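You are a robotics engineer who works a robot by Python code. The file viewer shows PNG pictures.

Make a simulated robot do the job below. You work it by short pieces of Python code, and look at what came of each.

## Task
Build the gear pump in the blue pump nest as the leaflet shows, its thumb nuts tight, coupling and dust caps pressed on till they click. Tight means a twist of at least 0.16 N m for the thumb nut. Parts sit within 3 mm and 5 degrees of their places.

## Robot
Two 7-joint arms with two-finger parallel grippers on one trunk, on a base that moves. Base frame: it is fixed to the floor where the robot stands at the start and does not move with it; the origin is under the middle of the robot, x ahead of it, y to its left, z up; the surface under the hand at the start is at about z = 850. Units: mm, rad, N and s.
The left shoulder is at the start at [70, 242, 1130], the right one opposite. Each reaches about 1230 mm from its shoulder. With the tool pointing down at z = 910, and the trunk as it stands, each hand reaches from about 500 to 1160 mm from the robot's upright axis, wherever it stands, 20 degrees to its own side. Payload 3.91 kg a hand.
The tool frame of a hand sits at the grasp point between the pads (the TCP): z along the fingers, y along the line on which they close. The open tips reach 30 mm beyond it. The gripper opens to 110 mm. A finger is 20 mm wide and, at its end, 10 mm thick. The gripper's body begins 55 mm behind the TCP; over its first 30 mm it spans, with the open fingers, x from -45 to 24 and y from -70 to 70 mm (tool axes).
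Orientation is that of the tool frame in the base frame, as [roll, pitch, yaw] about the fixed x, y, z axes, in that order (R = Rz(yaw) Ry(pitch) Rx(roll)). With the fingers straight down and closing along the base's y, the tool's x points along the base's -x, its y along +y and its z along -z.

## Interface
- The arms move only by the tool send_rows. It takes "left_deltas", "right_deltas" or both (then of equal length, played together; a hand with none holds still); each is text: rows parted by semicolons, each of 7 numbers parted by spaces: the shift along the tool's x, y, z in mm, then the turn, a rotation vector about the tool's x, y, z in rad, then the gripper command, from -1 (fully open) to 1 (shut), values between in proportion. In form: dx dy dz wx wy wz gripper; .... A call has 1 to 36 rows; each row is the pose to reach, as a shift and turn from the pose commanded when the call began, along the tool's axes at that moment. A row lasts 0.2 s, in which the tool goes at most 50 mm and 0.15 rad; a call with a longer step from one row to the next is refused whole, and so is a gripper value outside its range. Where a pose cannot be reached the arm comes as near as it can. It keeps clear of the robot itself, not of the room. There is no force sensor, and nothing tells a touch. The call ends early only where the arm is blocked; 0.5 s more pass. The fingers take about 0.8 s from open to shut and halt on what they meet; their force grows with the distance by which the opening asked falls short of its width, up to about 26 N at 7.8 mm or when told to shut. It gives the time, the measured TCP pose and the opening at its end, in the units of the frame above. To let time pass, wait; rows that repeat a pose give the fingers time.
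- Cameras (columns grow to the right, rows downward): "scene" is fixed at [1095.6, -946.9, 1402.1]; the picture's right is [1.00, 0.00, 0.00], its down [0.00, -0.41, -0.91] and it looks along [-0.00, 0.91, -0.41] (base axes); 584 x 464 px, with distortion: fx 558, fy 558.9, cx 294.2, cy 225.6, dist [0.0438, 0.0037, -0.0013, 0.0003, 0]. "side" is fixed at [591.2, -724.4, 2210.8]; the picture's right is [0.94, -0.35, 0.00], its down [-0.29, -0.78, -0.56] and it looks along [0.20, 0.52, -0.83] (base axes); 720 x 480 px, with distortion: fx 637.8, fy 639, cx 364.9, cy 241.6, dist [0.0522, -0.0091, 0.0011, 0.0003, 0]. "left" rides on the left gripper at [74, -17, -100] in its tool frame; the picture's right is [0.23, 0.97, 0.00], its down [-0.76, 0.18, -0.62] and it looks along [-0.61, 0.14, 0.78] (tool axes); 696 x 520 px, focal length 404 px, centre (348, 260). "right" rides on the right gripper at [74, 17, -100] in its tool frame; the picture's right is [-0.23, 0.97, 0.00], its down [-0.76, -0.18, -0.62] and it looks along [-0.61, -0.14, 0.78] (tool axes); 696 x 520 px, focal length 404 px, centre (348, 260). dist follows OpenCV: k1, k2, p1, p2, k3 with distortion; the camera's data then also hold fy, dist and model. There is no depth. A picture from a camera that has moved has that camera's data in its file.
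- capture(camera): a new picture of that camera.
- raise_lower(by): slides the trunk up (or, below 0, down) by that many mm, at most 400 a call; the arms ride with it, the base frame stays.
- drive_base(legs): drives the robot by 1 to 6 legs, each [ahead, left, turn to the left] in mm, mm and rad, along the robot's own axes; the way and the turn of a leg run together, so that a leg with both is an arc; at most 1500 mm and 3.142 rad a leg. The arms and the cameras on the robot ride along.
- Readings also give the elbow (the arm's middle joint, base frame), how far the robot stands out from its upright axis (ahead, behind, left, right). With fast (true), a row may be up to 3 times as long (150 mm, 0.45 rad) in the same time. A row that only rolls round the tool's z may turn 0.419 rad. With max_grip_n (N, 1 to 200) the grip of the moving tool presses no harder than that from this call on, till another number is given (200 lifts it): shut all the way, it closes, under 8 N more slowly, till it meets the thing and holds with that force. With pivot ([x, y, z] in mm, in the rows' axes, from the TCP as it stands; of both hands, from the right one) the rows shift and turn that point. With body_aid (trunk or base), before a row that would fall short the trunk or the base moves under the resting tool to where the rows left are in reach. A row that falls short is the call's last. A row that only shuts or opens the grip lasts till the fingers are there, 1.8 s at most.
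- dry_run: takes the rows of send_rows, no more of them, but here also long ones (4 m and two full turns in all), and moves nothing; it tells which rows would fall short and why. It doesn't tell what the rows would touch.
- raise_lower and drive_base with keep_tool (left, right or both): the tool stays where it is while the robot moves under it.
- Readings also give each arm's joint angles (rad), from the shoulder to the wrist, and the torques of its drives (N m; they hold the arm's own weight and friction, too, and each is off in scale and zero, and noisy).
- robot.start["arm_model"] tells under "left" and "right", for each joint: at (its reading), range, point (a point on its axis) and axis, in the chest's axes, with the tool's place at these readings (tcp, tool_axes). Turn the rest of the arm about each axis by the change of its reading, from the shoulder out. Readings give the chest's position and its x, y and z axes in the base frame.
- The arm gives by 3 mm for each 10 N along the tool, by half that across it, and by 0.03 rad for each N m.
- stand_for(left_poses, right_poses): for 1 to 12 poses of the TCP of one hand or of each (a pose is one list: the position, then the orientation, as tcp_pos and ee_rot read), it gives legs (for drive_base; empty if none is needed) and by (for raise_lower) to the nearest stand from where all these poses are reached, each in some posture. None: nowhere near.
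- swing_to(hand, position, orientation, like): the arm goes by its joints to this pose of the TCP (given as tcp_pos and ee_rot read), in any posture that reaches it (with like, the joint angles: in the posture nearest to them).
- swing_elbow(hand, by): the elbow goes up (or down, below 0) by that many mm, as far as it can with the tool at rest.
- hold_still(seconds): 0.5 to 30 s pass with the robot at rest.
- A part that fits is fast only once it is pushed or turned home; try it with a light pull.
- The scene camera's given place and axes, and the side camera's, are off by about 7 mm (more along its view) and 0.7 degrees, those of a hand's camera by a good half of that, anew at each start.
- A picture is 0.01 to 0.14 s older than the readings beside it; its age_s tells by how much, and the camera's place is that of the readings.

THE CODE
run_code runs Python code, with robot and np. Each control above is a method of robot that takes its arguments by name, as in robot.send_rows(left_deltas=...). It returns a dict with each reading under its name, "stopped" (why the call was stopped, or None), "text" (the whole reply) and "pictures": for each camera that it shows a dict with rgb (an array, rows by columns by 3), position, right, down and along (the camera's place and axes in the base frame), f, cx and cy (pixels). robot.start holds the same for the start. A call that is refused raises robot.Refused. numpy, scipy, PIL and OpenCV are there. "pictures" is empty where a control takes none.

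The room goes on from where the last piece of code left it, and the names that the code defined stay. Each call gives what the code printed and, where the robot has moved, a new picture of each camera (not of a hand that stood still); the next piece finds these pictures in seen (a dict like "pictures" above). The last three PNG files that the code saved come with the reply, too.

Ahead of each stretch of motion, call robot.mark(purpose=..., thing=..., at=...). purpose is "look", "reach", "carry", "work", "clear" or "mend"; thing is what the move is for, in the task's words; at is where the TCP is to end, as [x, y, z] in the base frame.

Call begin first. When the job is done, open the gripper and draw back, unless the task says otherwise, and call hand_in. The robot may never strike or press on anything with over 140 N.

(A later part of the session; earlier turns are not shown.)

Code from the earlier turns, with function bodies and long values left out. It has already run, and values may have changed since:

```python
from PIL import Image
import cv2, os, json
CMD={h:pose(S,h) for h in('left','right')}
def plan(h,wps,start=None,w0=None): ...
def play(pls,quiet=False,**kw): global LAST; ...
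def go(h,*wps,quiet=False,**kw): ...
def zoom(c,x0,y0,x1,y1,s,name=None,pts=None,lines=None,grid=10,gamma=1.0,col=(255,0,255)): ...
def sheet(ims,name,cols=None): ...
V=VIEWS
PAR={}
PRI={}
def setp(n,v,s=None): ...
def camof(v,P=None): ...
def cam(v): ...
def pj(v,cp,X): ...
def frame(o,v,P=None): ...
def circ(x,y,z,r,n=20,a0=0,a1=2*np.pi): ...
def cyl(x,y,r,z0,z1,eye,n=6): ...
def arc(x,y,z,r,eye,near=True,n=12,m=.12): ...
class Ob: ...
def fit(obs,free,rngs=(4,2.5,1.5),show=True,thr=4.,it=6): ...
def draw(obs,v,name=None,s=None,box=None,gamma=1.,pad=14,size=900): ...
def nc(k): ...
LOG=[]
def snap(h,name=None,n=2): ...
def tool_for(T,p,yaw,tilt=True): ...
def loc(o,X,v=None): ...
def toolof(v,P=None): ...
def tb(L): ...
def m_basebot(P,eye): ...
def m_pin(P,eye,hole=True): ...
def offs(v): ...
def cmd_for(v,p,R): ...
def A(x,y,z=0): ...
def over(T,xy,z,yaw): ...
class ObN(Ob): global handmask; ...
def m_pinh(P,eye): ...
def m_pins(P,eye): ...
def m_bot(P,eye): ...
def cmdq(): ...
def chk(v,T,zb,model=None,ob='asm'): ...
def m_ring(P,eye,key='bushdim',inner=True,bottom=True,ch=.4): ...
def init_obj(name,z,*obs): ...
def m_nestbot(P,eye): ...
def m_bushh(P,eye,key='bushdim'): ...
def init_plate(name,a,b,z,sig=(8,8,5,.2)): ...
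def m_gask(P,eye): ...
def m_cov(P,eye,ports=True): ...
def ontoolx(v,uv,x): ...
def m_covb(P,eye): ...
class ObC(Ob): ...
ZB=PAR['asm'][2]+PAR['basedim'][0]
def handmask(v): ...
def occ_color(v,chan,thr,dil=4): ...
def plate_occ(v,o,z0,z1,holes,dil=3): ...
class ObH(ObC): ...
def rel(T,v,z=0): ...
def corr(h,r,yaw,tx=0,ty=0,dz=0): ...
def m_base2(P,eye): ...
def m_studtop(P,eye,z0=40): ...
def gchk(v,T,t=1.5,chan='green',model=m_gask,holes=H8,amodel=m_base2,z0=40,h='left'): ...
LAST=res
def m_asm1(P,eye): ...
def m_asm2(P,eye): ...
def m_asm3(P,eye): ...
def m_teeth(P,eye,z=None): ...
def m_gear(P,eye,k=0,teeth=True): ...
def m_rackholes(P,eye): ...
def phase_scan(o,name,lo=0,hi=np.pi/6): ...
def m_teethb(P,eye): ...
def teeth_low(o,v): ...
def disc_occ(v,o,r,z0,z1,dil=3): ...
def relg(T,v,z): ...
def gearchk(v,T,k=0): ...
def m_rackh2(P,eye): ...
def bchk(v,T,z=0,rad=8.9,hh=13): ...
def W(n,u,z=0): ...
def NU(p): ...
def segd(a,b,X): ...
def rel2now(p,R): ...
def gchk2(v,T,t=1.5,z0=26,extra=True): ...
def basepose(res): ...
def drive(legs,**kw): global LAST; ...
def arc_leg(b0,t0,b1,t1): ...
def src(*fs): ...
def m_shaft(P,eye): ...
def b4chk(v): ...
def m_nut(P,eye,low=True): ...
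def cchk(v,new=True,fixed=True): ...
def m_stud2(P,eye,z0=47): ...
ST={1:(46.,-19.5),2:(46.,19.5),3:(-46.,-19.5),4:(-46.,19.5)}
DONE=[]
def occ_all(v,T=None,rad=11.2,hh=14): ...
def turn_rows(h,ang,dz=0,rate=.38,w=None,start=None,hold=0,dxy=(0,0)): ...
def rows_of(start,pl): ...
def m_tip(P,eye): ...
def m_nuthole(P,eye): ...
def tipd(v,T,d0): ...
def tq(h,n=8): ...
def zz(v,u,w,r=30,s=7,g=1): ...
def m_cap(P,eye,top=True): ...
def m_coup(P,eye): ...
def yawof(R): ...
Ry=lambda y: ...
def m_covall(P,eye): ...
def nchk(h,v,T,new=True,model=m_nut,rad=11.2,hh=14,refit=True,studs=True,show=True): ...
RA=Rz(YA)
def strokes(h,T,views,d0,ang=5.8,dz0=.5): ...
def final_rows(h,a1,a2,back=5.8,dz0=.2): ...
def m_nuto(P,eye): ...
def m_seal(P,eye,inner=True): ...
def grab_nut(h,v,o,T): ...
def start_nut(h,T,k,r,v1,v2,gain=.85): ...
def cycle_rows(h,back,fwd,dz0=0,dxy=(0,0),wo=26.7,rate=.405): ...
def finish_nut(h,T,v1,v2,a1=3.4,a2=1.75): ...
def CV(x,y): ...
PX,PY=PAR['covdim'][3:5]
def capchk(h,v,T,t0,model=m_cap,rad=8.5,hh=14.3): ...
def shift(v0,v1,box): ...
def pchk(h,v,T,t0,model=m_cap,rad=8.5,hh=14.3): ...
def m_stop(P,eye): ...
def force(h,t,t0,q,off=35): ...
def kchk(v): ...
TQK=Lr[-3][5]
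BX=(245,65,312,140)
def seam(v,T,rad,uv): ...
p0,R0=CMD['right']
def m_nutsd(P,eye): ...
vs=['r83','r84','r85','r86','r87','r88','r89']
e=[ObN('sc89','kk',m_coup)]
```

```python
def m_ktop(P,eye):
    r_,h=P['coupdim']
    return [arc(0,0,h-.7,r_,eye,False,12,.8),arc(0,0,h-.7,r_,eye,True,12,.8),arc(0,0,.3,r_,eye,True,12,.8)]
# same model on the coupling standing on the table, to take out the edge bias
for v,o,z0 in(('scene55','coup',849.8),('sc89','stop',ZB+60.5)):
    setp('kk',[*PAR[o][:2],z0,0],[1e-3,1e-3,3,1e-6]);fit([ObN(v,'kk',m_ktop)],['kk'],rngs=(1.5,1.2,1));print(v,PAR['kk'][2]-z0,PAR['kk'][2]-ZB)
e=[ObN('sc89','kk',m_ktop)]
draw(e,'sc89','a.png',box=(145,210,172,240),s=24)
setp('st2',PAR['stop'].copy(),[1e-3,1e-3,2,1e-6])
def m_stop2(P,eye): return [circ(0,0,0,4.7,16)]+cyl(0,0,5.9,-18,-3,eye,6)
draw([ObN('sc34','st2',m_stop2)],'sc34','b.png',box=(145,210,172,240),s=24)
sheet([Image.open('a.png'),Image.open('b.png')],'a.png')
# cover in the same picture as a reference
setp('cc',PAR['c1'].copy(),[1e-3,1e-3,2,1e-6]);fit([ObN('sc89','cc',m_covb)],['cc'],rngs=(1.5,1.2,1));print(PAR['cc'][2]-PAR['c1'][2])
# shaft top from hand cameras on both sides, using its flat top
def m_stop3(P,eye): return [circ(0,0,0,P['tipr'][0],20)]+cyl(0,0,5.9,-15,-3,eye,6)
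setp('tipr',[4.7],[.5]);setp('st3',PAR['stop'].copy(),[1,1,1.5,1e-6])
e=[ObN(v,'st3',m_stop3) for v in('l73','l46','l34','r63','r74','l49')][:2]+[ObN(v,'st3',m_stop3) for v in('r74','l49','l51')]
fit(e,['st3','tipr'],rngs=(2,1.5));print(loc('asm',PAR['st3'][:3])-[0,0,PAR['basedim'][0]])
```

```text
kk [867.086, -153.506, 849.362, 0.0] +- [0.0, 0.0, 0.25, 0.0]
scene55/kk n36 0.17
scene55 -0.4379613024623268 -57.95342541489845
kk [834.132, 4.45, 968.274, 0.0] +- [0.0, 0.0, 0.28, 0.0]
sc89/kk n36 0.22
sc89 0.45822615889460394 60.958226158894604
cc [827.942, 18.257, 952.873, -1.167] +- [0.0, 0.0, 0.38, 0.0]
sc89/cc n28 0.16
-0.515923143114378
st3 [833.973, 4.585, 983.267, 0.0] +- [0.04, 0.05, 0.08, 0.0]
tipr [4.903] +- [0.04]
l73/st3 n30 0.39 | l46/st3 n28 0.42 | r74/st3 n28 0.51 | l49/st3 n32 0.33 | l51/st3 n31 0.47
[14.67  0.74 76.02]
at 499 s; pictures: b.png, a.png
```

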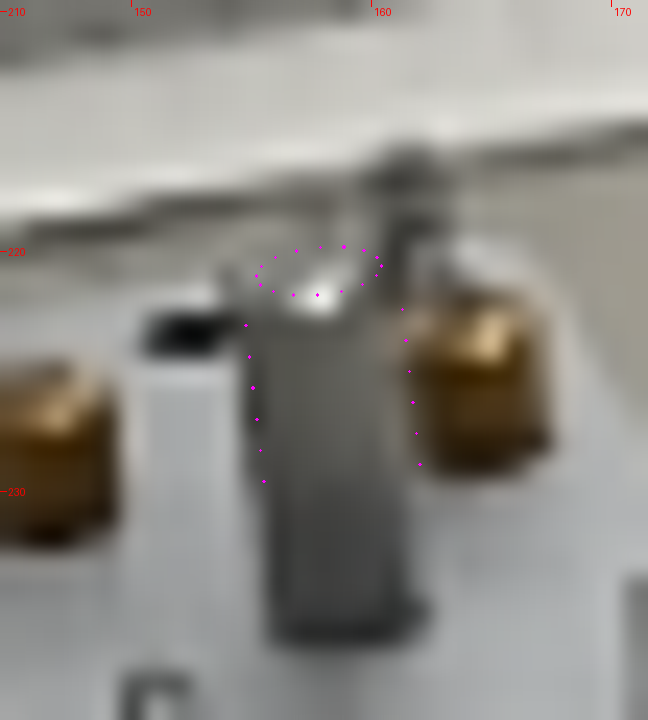

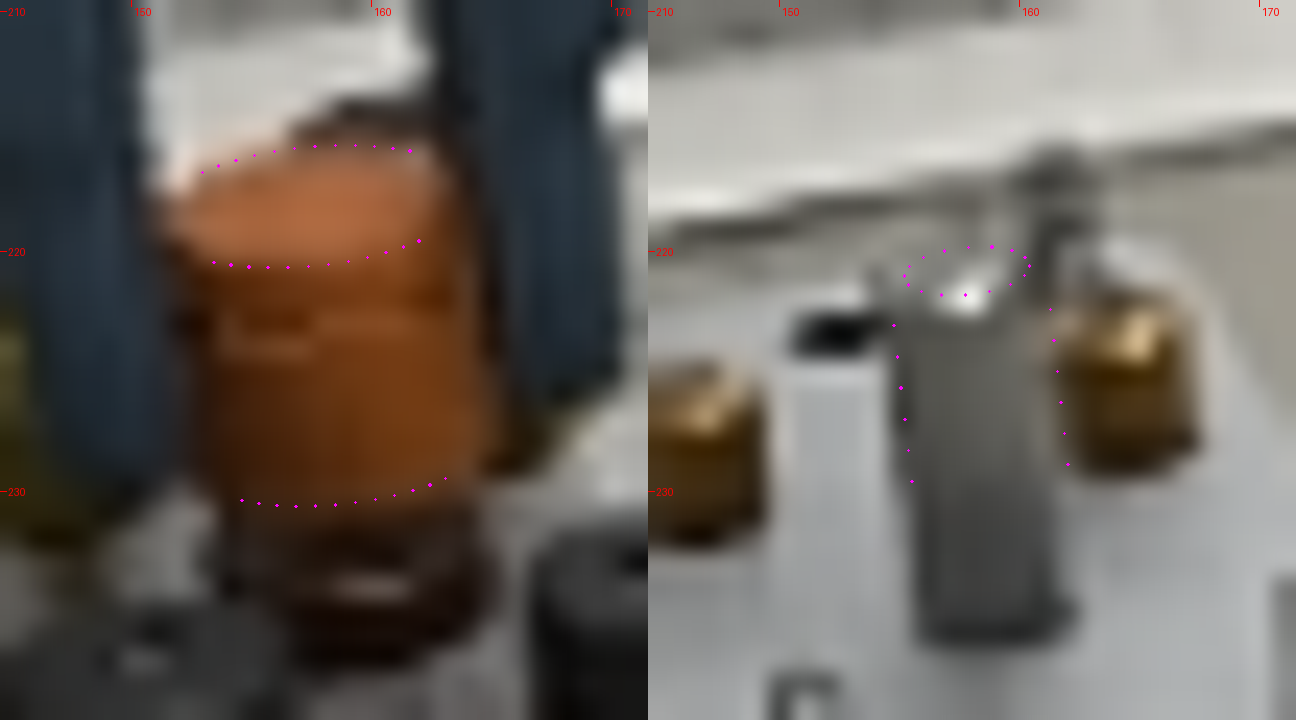

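```python
p0,R0=CMD['right'];zact=1002.3
res=go('right',dict(p=[p0[0],p0[1],zact-.5],v=2.2),dict(p=[p0[0],p0[1],zact+2.0],v=.8,hold=2))
print('force',force('right',LOG[-1][5],TQK,LOG[-1][4]))
snap('right','r90',3);print('pump',shift('r89','r90',BX),'coupling',shift('r89','r90',(325,160,378,240)))
snap('scene','sc90',10);print('scene',shift('sc89','sc90',(151,213,165,233)))
```

```text
right t=501.9 pos [ 832.6    5.1 1002.2] err [-0.61 -0.34 -2.1 ] rot err mrad [-2.52 -1.73 -0.23] w 22.6 q [ 1.89  0.41 -1.86  1.57 -1.29  1.41  2.26]
force [0.6  0.48 4.5 ]
pump [-1.38  0.98] coupling [-0.17  0.68]
scene [-0.1 -0.1]
at 502 s; pictures: scene, side
```

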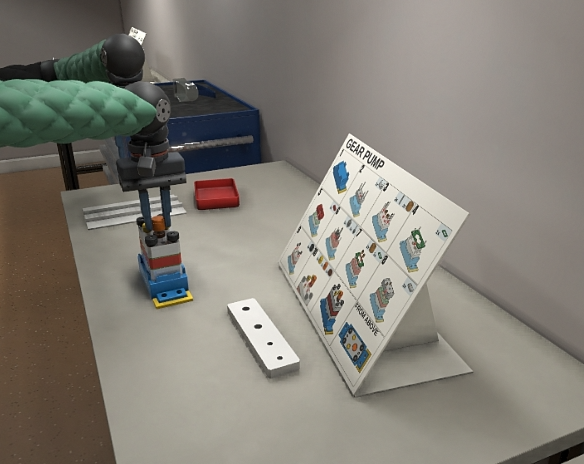

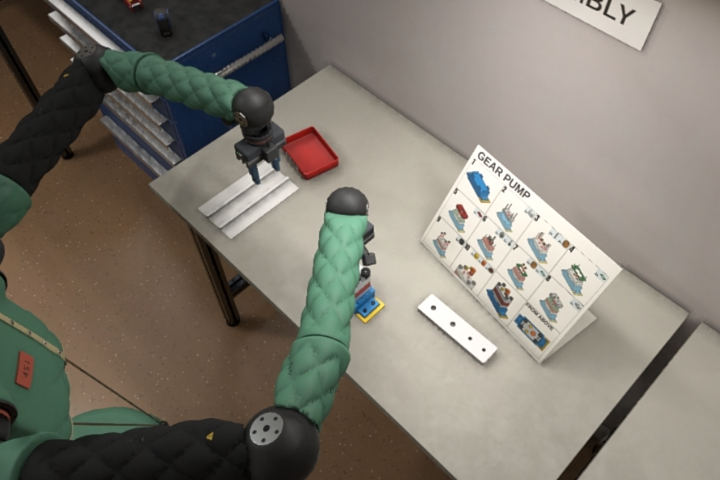

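```python
p0,R0=CMD['right'];pb=p0+[0,0,-2.0]
ctr=CV(15.3,0)+RA@[.2,.1,0];ztop=ZB+61+21+30.4
robot.mark(purpose="work",thing="coupling",at=[float(ctr[0]),float(ctr[1]),float(ztop)])
up=np.array([pb[0],pb[1],ztop+6]);ov=np.array([ctr[0],ctr[1],ztop+6])
pr=[(pb,R0,0.),(pb,R0,0.),(pb,R0,30.)]+plan('right',[dict(p=up,v=12),dict(p=ov,n=1)],start=(pb,R0),w0=30.)+[(ov,R0,2.)]
res=play({'right':pr})
snap('scene','sc91',10);snap('right','r91',3)
print('scene',shift('sc90','sc91',(153,219,163,233)))
e,_=nchk('right','r91',None,new=False,studs=False)
print('tips over coupling',loc('asm',toolof('r91')[0])-[0,0,PAR['basedim'][0]+30.4])
zoom(V['sc91'],135,195,190,260,14,'a.png')
```

```text
right t=504.7 pos [ 833.8    3.9 1024.5] err [-0.32 -0.14 -1.22] rot err mrad [-5.62  0.39  0.77] w 0.1 q [ 1.91  0.41 -1.85  1.56 -1.27  1.44  2.25]
Traceback (most recent call last):
  File "code181", line 9, in <module>
    print('scene',shift('sc90','sc91',(153,219,163,233)))
                  ~~~~~^^^^^^^^^^^^^^^^^^^^^^^^^^^^^^^^^
  File "code160", line 7, in shift
    M=np.eye(2,3,dtype=np.float32);cv2.findTransformECC(a,b,M,cv2.MOTION_TRANSLATION,(3,100,1e-5),None,3);return M[:,2]
                                   ~~~~~~~~~~~~~~~~~~~~^^^^^^^^^^^^^^^^^^^^^^^^^^^^^^^^^^^^^^^^^^^^^^^^^^
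cv2.error: OpenCV(4.12.0) /io/opencv/modules/video/src/ecc.cpp:574: error: (-7:Iterations do not converge) NaN encountered. in function 'findTransformECC'
at 505 s; pictures: scene, right, side
```

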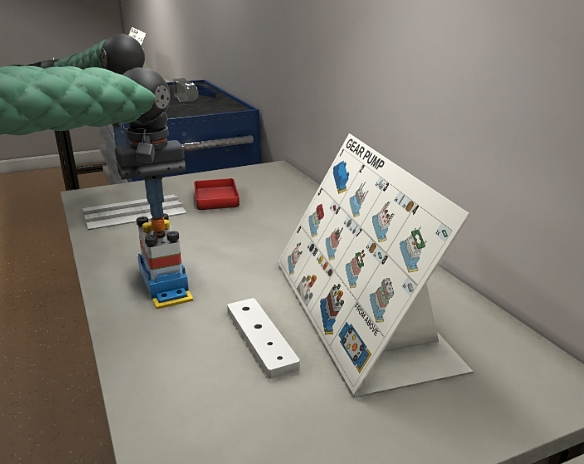

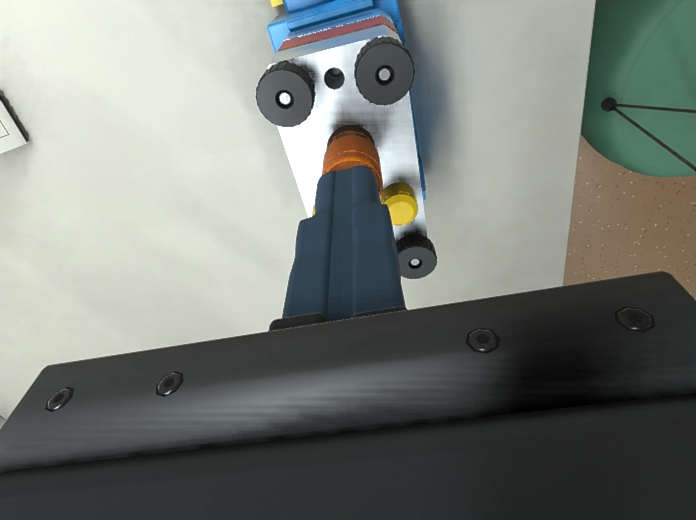

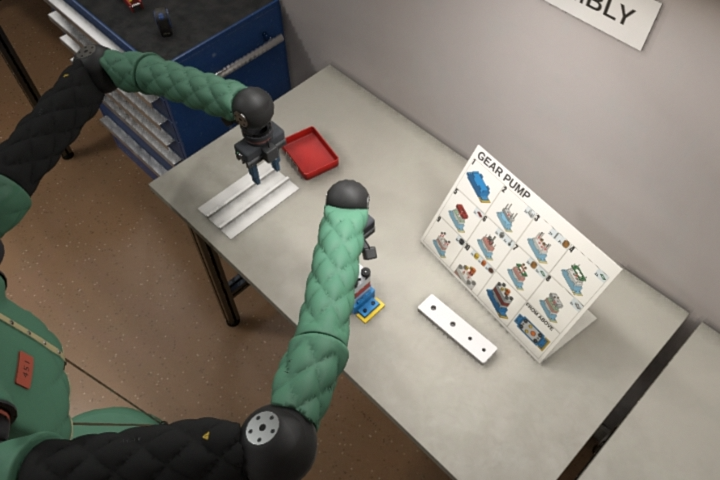

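```python
DONE.append((15.3,.6,12,61,82.3))
e,_=nchk('right','r91',None,new=False,studs=False)
print('tips over coupling',loc('asm',toolof('r91')[0])-[0,0,PAR['basedim'][0]+30.4])
TQP=LOG[-1][5].copy();p0,R0=CMD['right']
res=go('right',dict(p=[p0[0],p0[1],ztop-3],v=3,hold=1));print('force',force('right',LOG[-1][5],TQP,LOG[-1][4],30))
snap('right','r92',3);snap('scene','sc92',10)
f=force('right',LOG[-1][5],TQP,LOG[-1][4],30)
if -12<f[2]<-1.5:
    res=go('right',dict(p=[p0[0],p0[1],ztop-17],v=3,hold=1));print('force',force('right',LOG[-1][5],TQP,LOG[-1][4],30))
    snap('right','r93',3);snap('scene','sc93',10)
    def sh(*a):
        try: return shift(*a)
        except Exception as ex: return None
    print('pump',sh('r92','r93',(250,58,320,135)),sh('r92','r93',(352,35,420,112)),'coupling',sh('r92','r93',(325,130,380,168)),'scene',sh('sc92','sc93',(151,218,165,233)))
    sheet([zoom(V[v],240,20,450,240,4) for v in('r92','r93')],'a.png');sheet([zoom(V[v],140,205,180,250,16) for v in('sc92','sc93')],'b.png')
```

```text
v_r91 [0.341, -0.135, -0.097, -0.16, -0.114, -0.744] +- [0.13, 0.14, 0.34, 1.42, 1.46, 1.31]
r91/c1 n53 0.15
off [ 0.18 -0.21 -0.7 ]
tips over coupling [15.49  0.75 87.36]
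right t=506.0 pos [ 833.9    4.3 1019.1] err [-0.22  0.26  2.38] rot err mrad [-4.82 -1.44  0.77] w 0.1 q [ 1.9   0.41 -1.85  1.56 -1.28  1.43  2.25]
force [-0.09  0.43 -7.86]
right t=507.7 pos [ 833.2    4.3 1019.6] err [-0.92  0.26 16.88] rot err mrad [-4.6  -6.99 -0.21] w 0.1 q [ 1.9   0.41 -1.85  1.55 -1.28  1.43  2.25]
force [ -1.19   3.88 -36.86]
pump [0.08 0.2 ] [0.28 0.3 ] coupling [0.23 0.32] scene [-0.08  0.21]
at 508 s; pictures: scene, right, side, a.png, b.png
```

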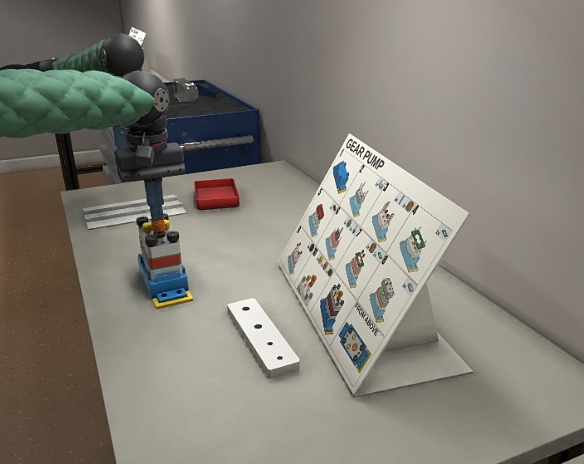

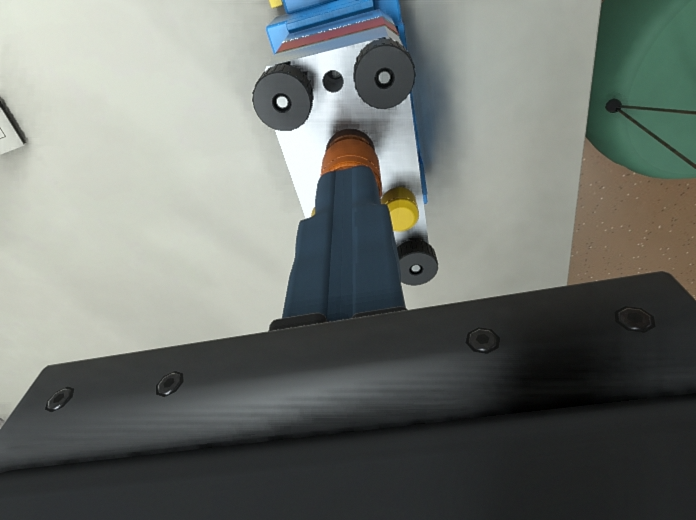

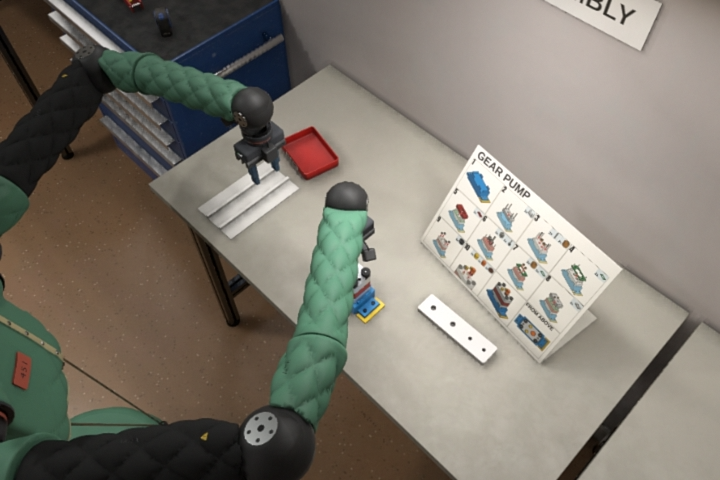

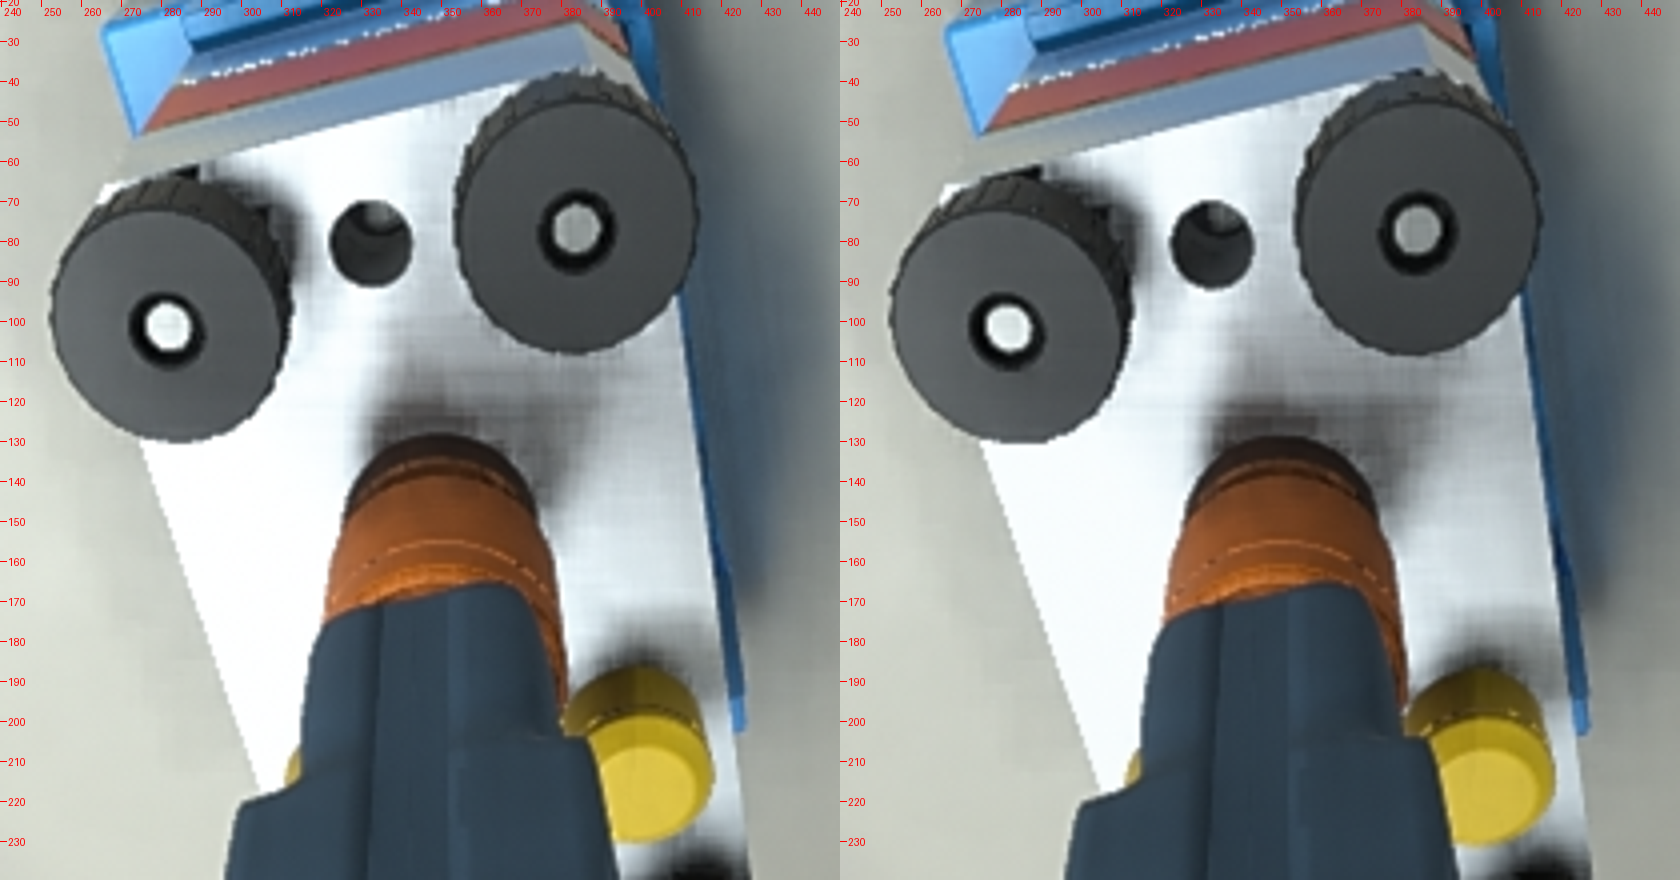

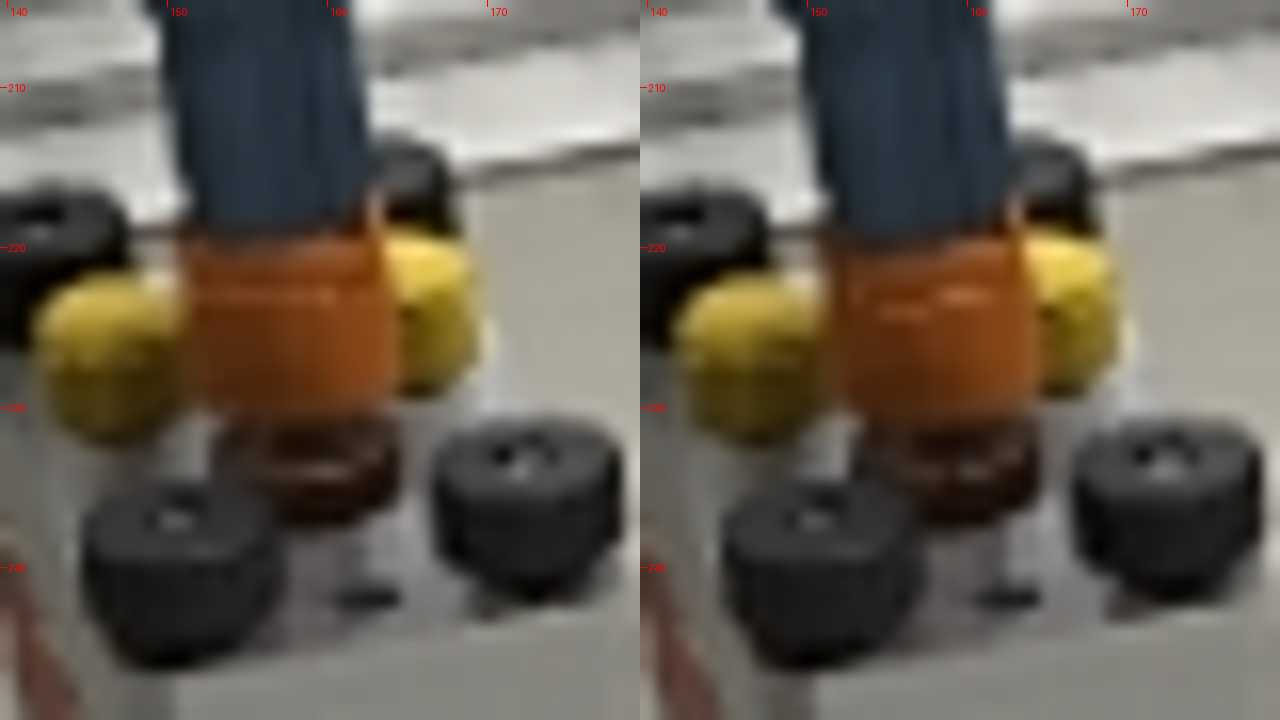

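```python
p0,R0=CMD['right'];REST_R=A(150,-30)*[1,1,0]+[0,0,1120]
robot.mark(purpose="clear",thing="coupling",at=[float(x) for x in REST_R])
res=go('right',dict(p=[p0[0],p0[1],ztop+2],v=6),dict(p=[p0[0],p0[1],ztop+30],w=20,v=20),dict(p=REST_R,w=80,v=36,hold=2))
snap('right','r94',4);snap('scene','sc94',10);snap('side','sd94',10)
sheet([zoom(V['sc94'],120,195,210,315,8),zoom(V['sd94'],305,230,395,330,9)],'a.png')
zoom(V['r94'],220,60,500,320,4,'b.png')
```

```text
right t=510.5 pos [ 860.5 -131.2 1119.6] err [ 1.05  0.63 -0.4 ] rot err mrad [ 0.63 -1.46  0.77] w 80.3 q [ 2.    0.58 -1.83  1.52 -1.22  1.56  2.06]
at 511 s; pictures: scene, right, side, a.png, b.png
```

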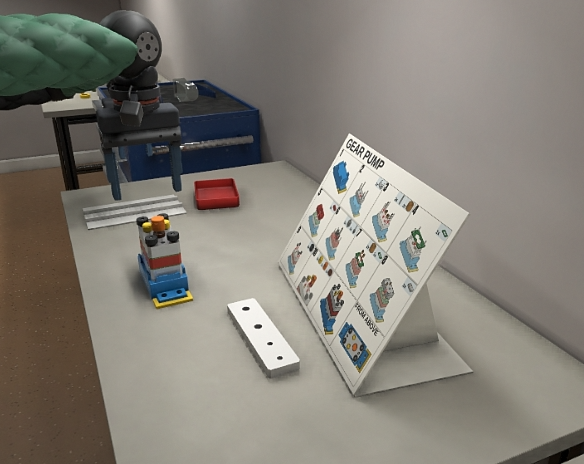

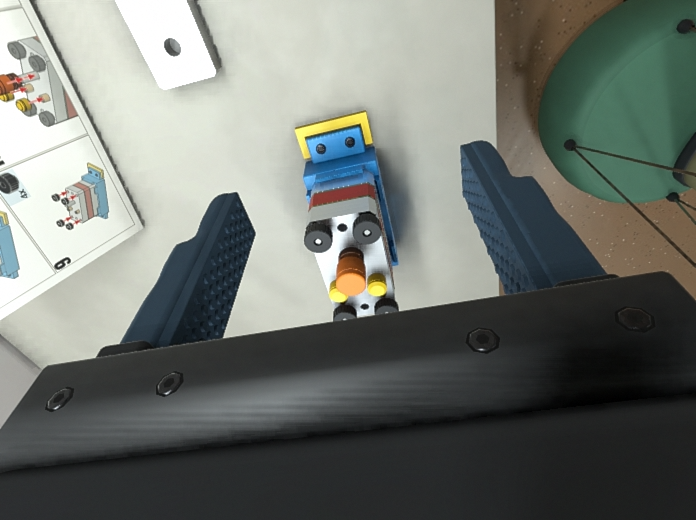

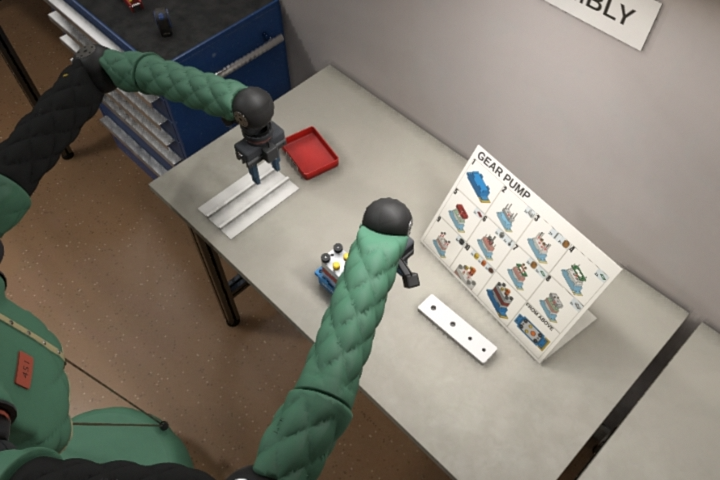

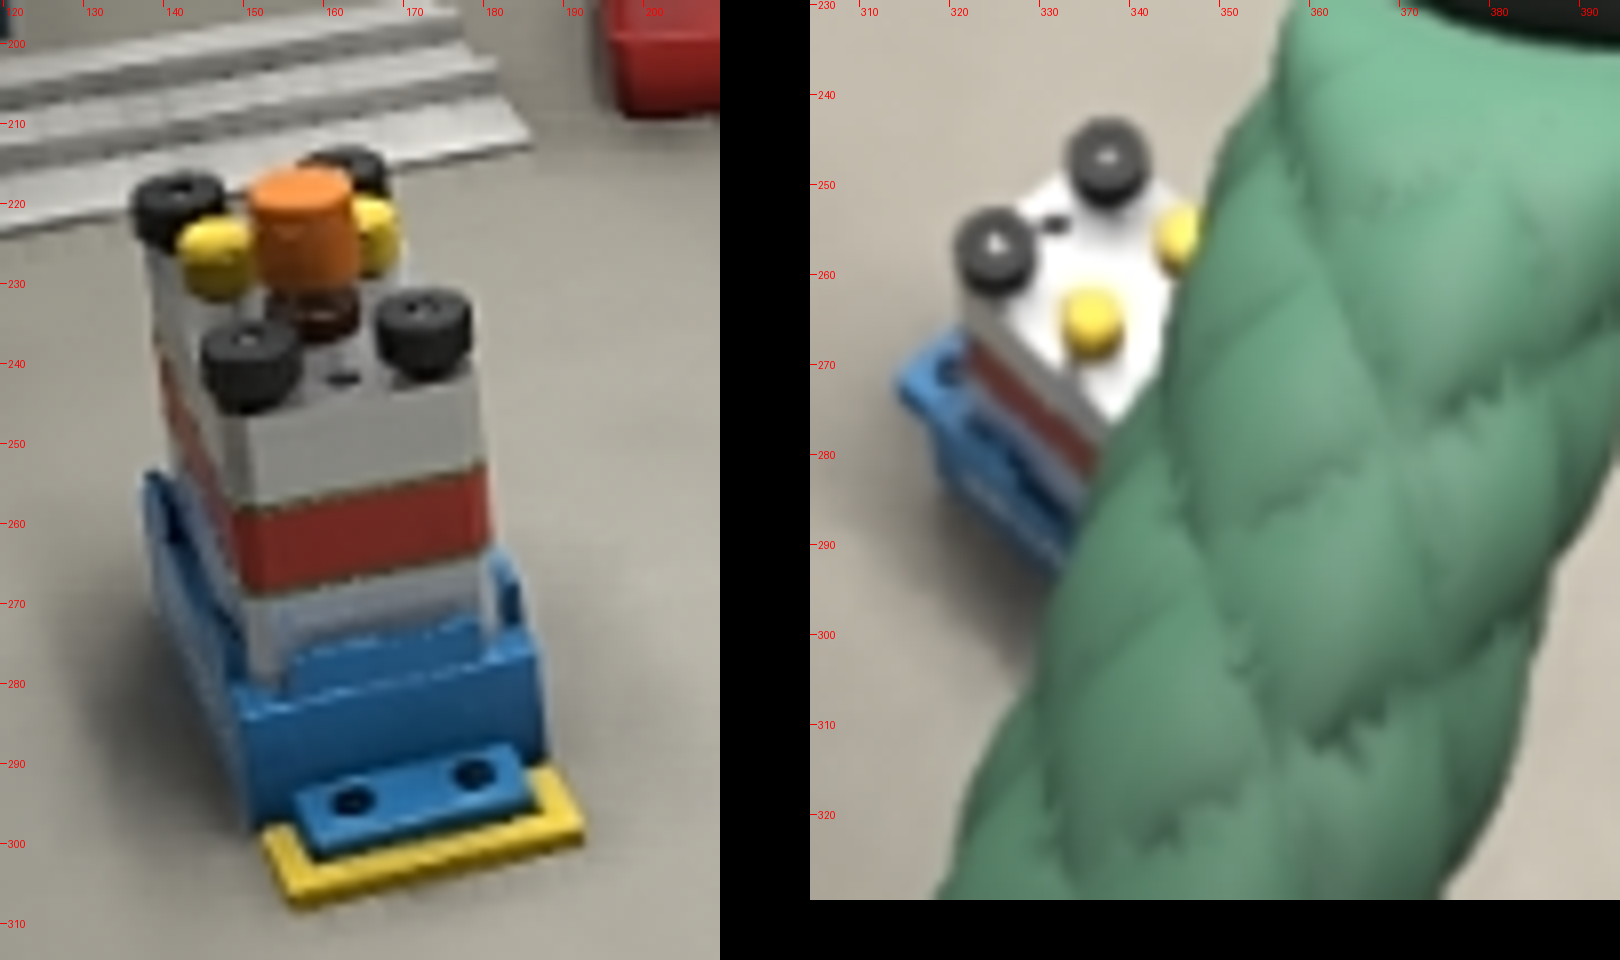

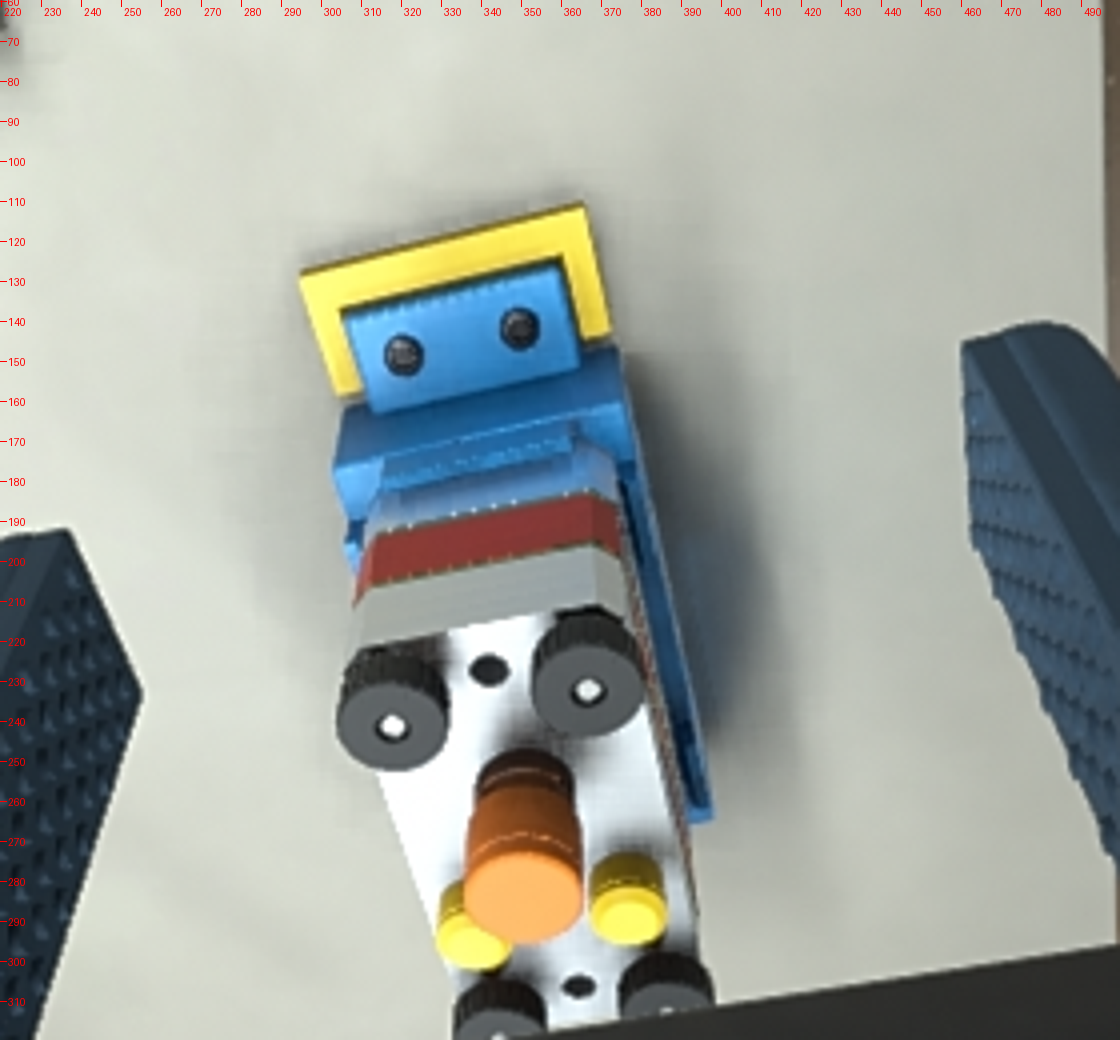

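```python
DONE_=DONE;e,_=nchk('right','r94',None,new=False,studs=False,show=False);V['r94'].pop('occ',None)
for n_,s in(('cA',-1),('cB',1)): setp(n_,[*CV(PX,s*PY)[:2],ZB+48.5,0],[.15,.15,2,1e-6])
e=[Ob('r94','cA',m_cap),ObN('sc94','cA',m_cap),ObN('sc94','cB',m_cap),ObN('sd94','cA',m_cap),ObN('sd94','cB',m_cap)];fit(e,['cA','cB'],rngs=(1.5,1.2));print('caps',PAR['cA'][2]-ZB,PAR['cB'][2]-ZB)
# knurl of each nut, unrolled in the pump's frame, in pictures taken at different times
def unroll(v,k,z=54):
    th=np.linspace(-np.pi,np.pi,720);x,y=ST[k];p,R=frame('asm',None);t=PAR['basedim'][0]
    eye=(cam(v)['position']-p)@R;a0=np.arctan2(eye[1]-y,eye[0]-x);rows=[]
    for zz_ in np.linspace(59,51,24):
        X=np.c_[x+11*np.cos(th),y+11*np.sin(th),np.full(720,t+zz_)]@R.T+p;U=pj(v,camof(v),X).astype(np.float32)
        rows.append(cv2.remap(V[v]['rgb'],U[None,:,0],U[None,:,1],cv2.INTER_CUBIC)[0])
    im=np.array(rows);im[:,np.cos(th-a0)<.35]=0;return Image.fromarray(np.clip(255*(im/255.)**.5*1.3,0,255).astype(np.uint8)).resize((1440,60))
sheet([unroll(v,1) for v in('r69','l46','l49','l68_3' if False else 'r83','r92')]+[unroll(v,4) for v in('l46','l45','l64','l67','l77','l85')],'a.png',1)
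s0=robot.start['pictures']['scene']['rgb'];d=np.abs(s0.astype(int)-V['sc94']['rgb'].astype(int)).sum(2)
sheet([Image.fromarray(s0),Image.fromarray(V['sc94']['rgb']),Image.fromarray(np.clip(d*2,0,255).astype(np.uint8)).convert('RGB')],'b.png')
print(LAST['left_grip_width'],LAST['right_grip_width'],LAST['left_tcp_pos'],LAST['right_tcp_pos'])
```

```text
off [ 0.55  0.5  -0.19]
cA [807.148, 23.547, 955.753, 0.0] +- [0.1, 0.14, 0.22, 0.0]
cB [838.359, 36.933, 956.045, 0.0] +- [0.14, 0.15, 0.37, 0.0]
r94/cA n42 0.13 | sc94/cA n41 0.36 | sc94/cB n39 0.30 | sd94/cA n44 0.20 | sd94/cB n33 0.50
caps 48.43776283254647 48.729600899768116
49.8 80.3 [724.6, 290.8, 1051.4] [860.5, -131.2, 1119.6]
at 511 s; pictures: a.png, b.png
```

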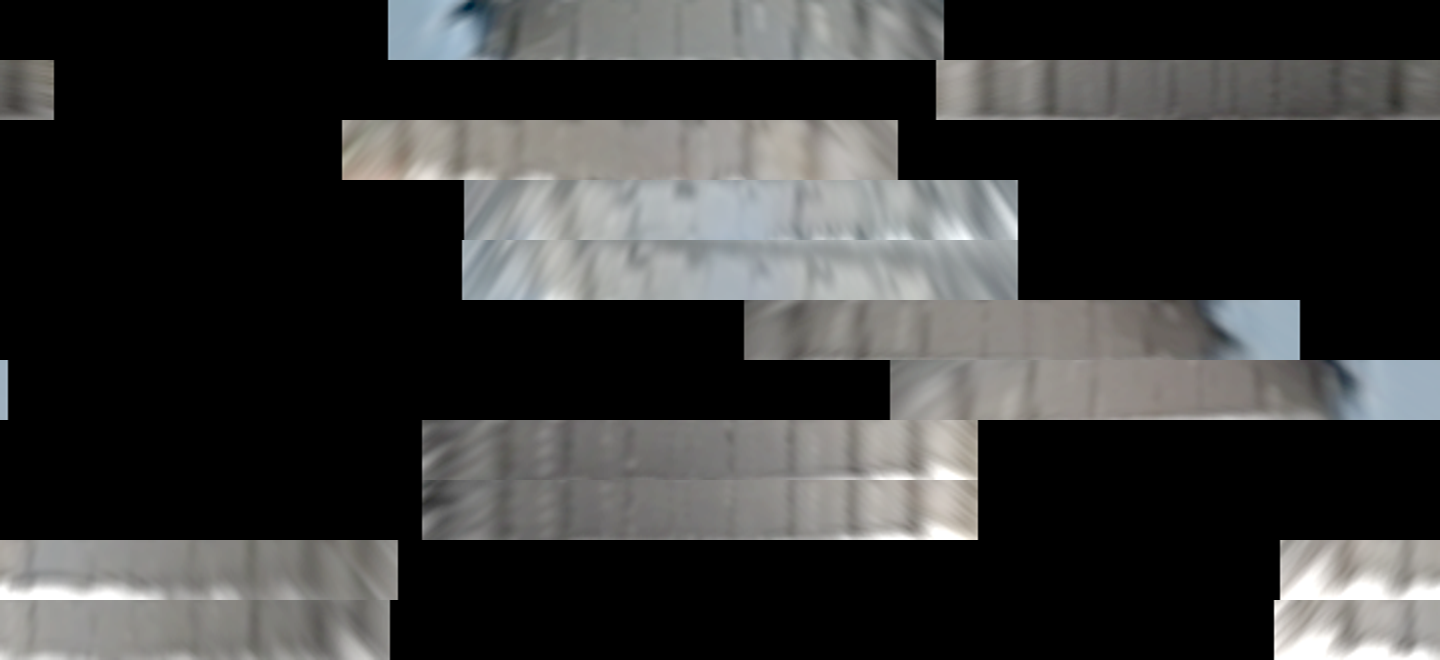

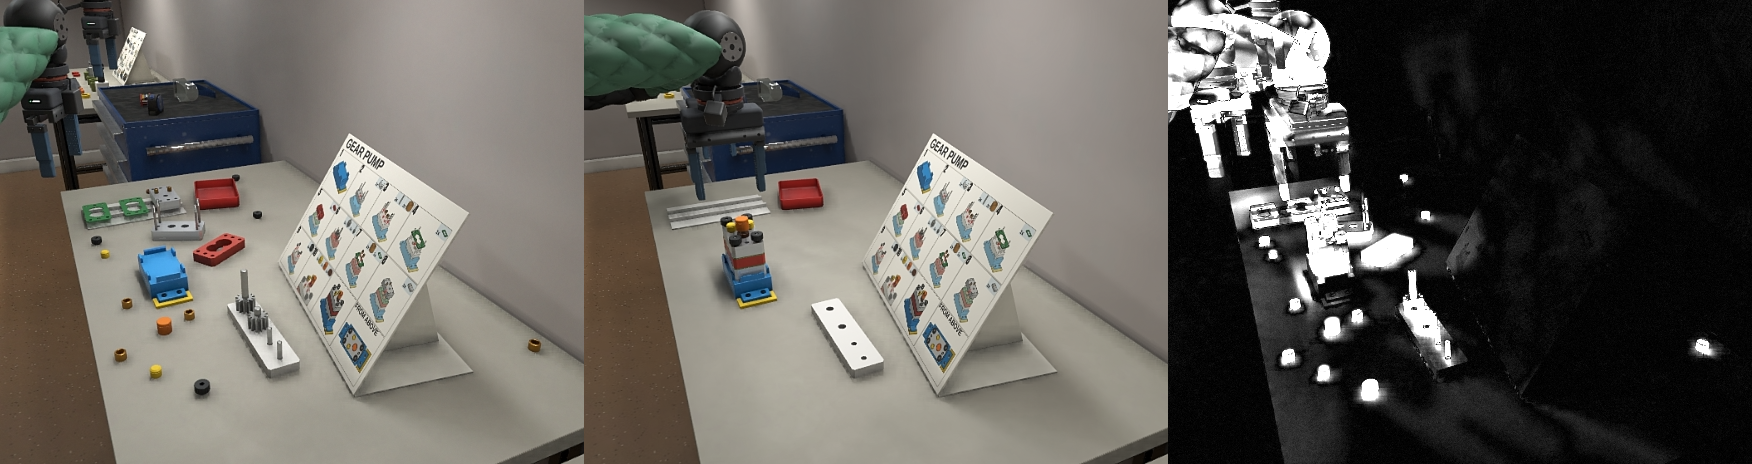

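Request:
hand_in()

```text
Handed in.
```

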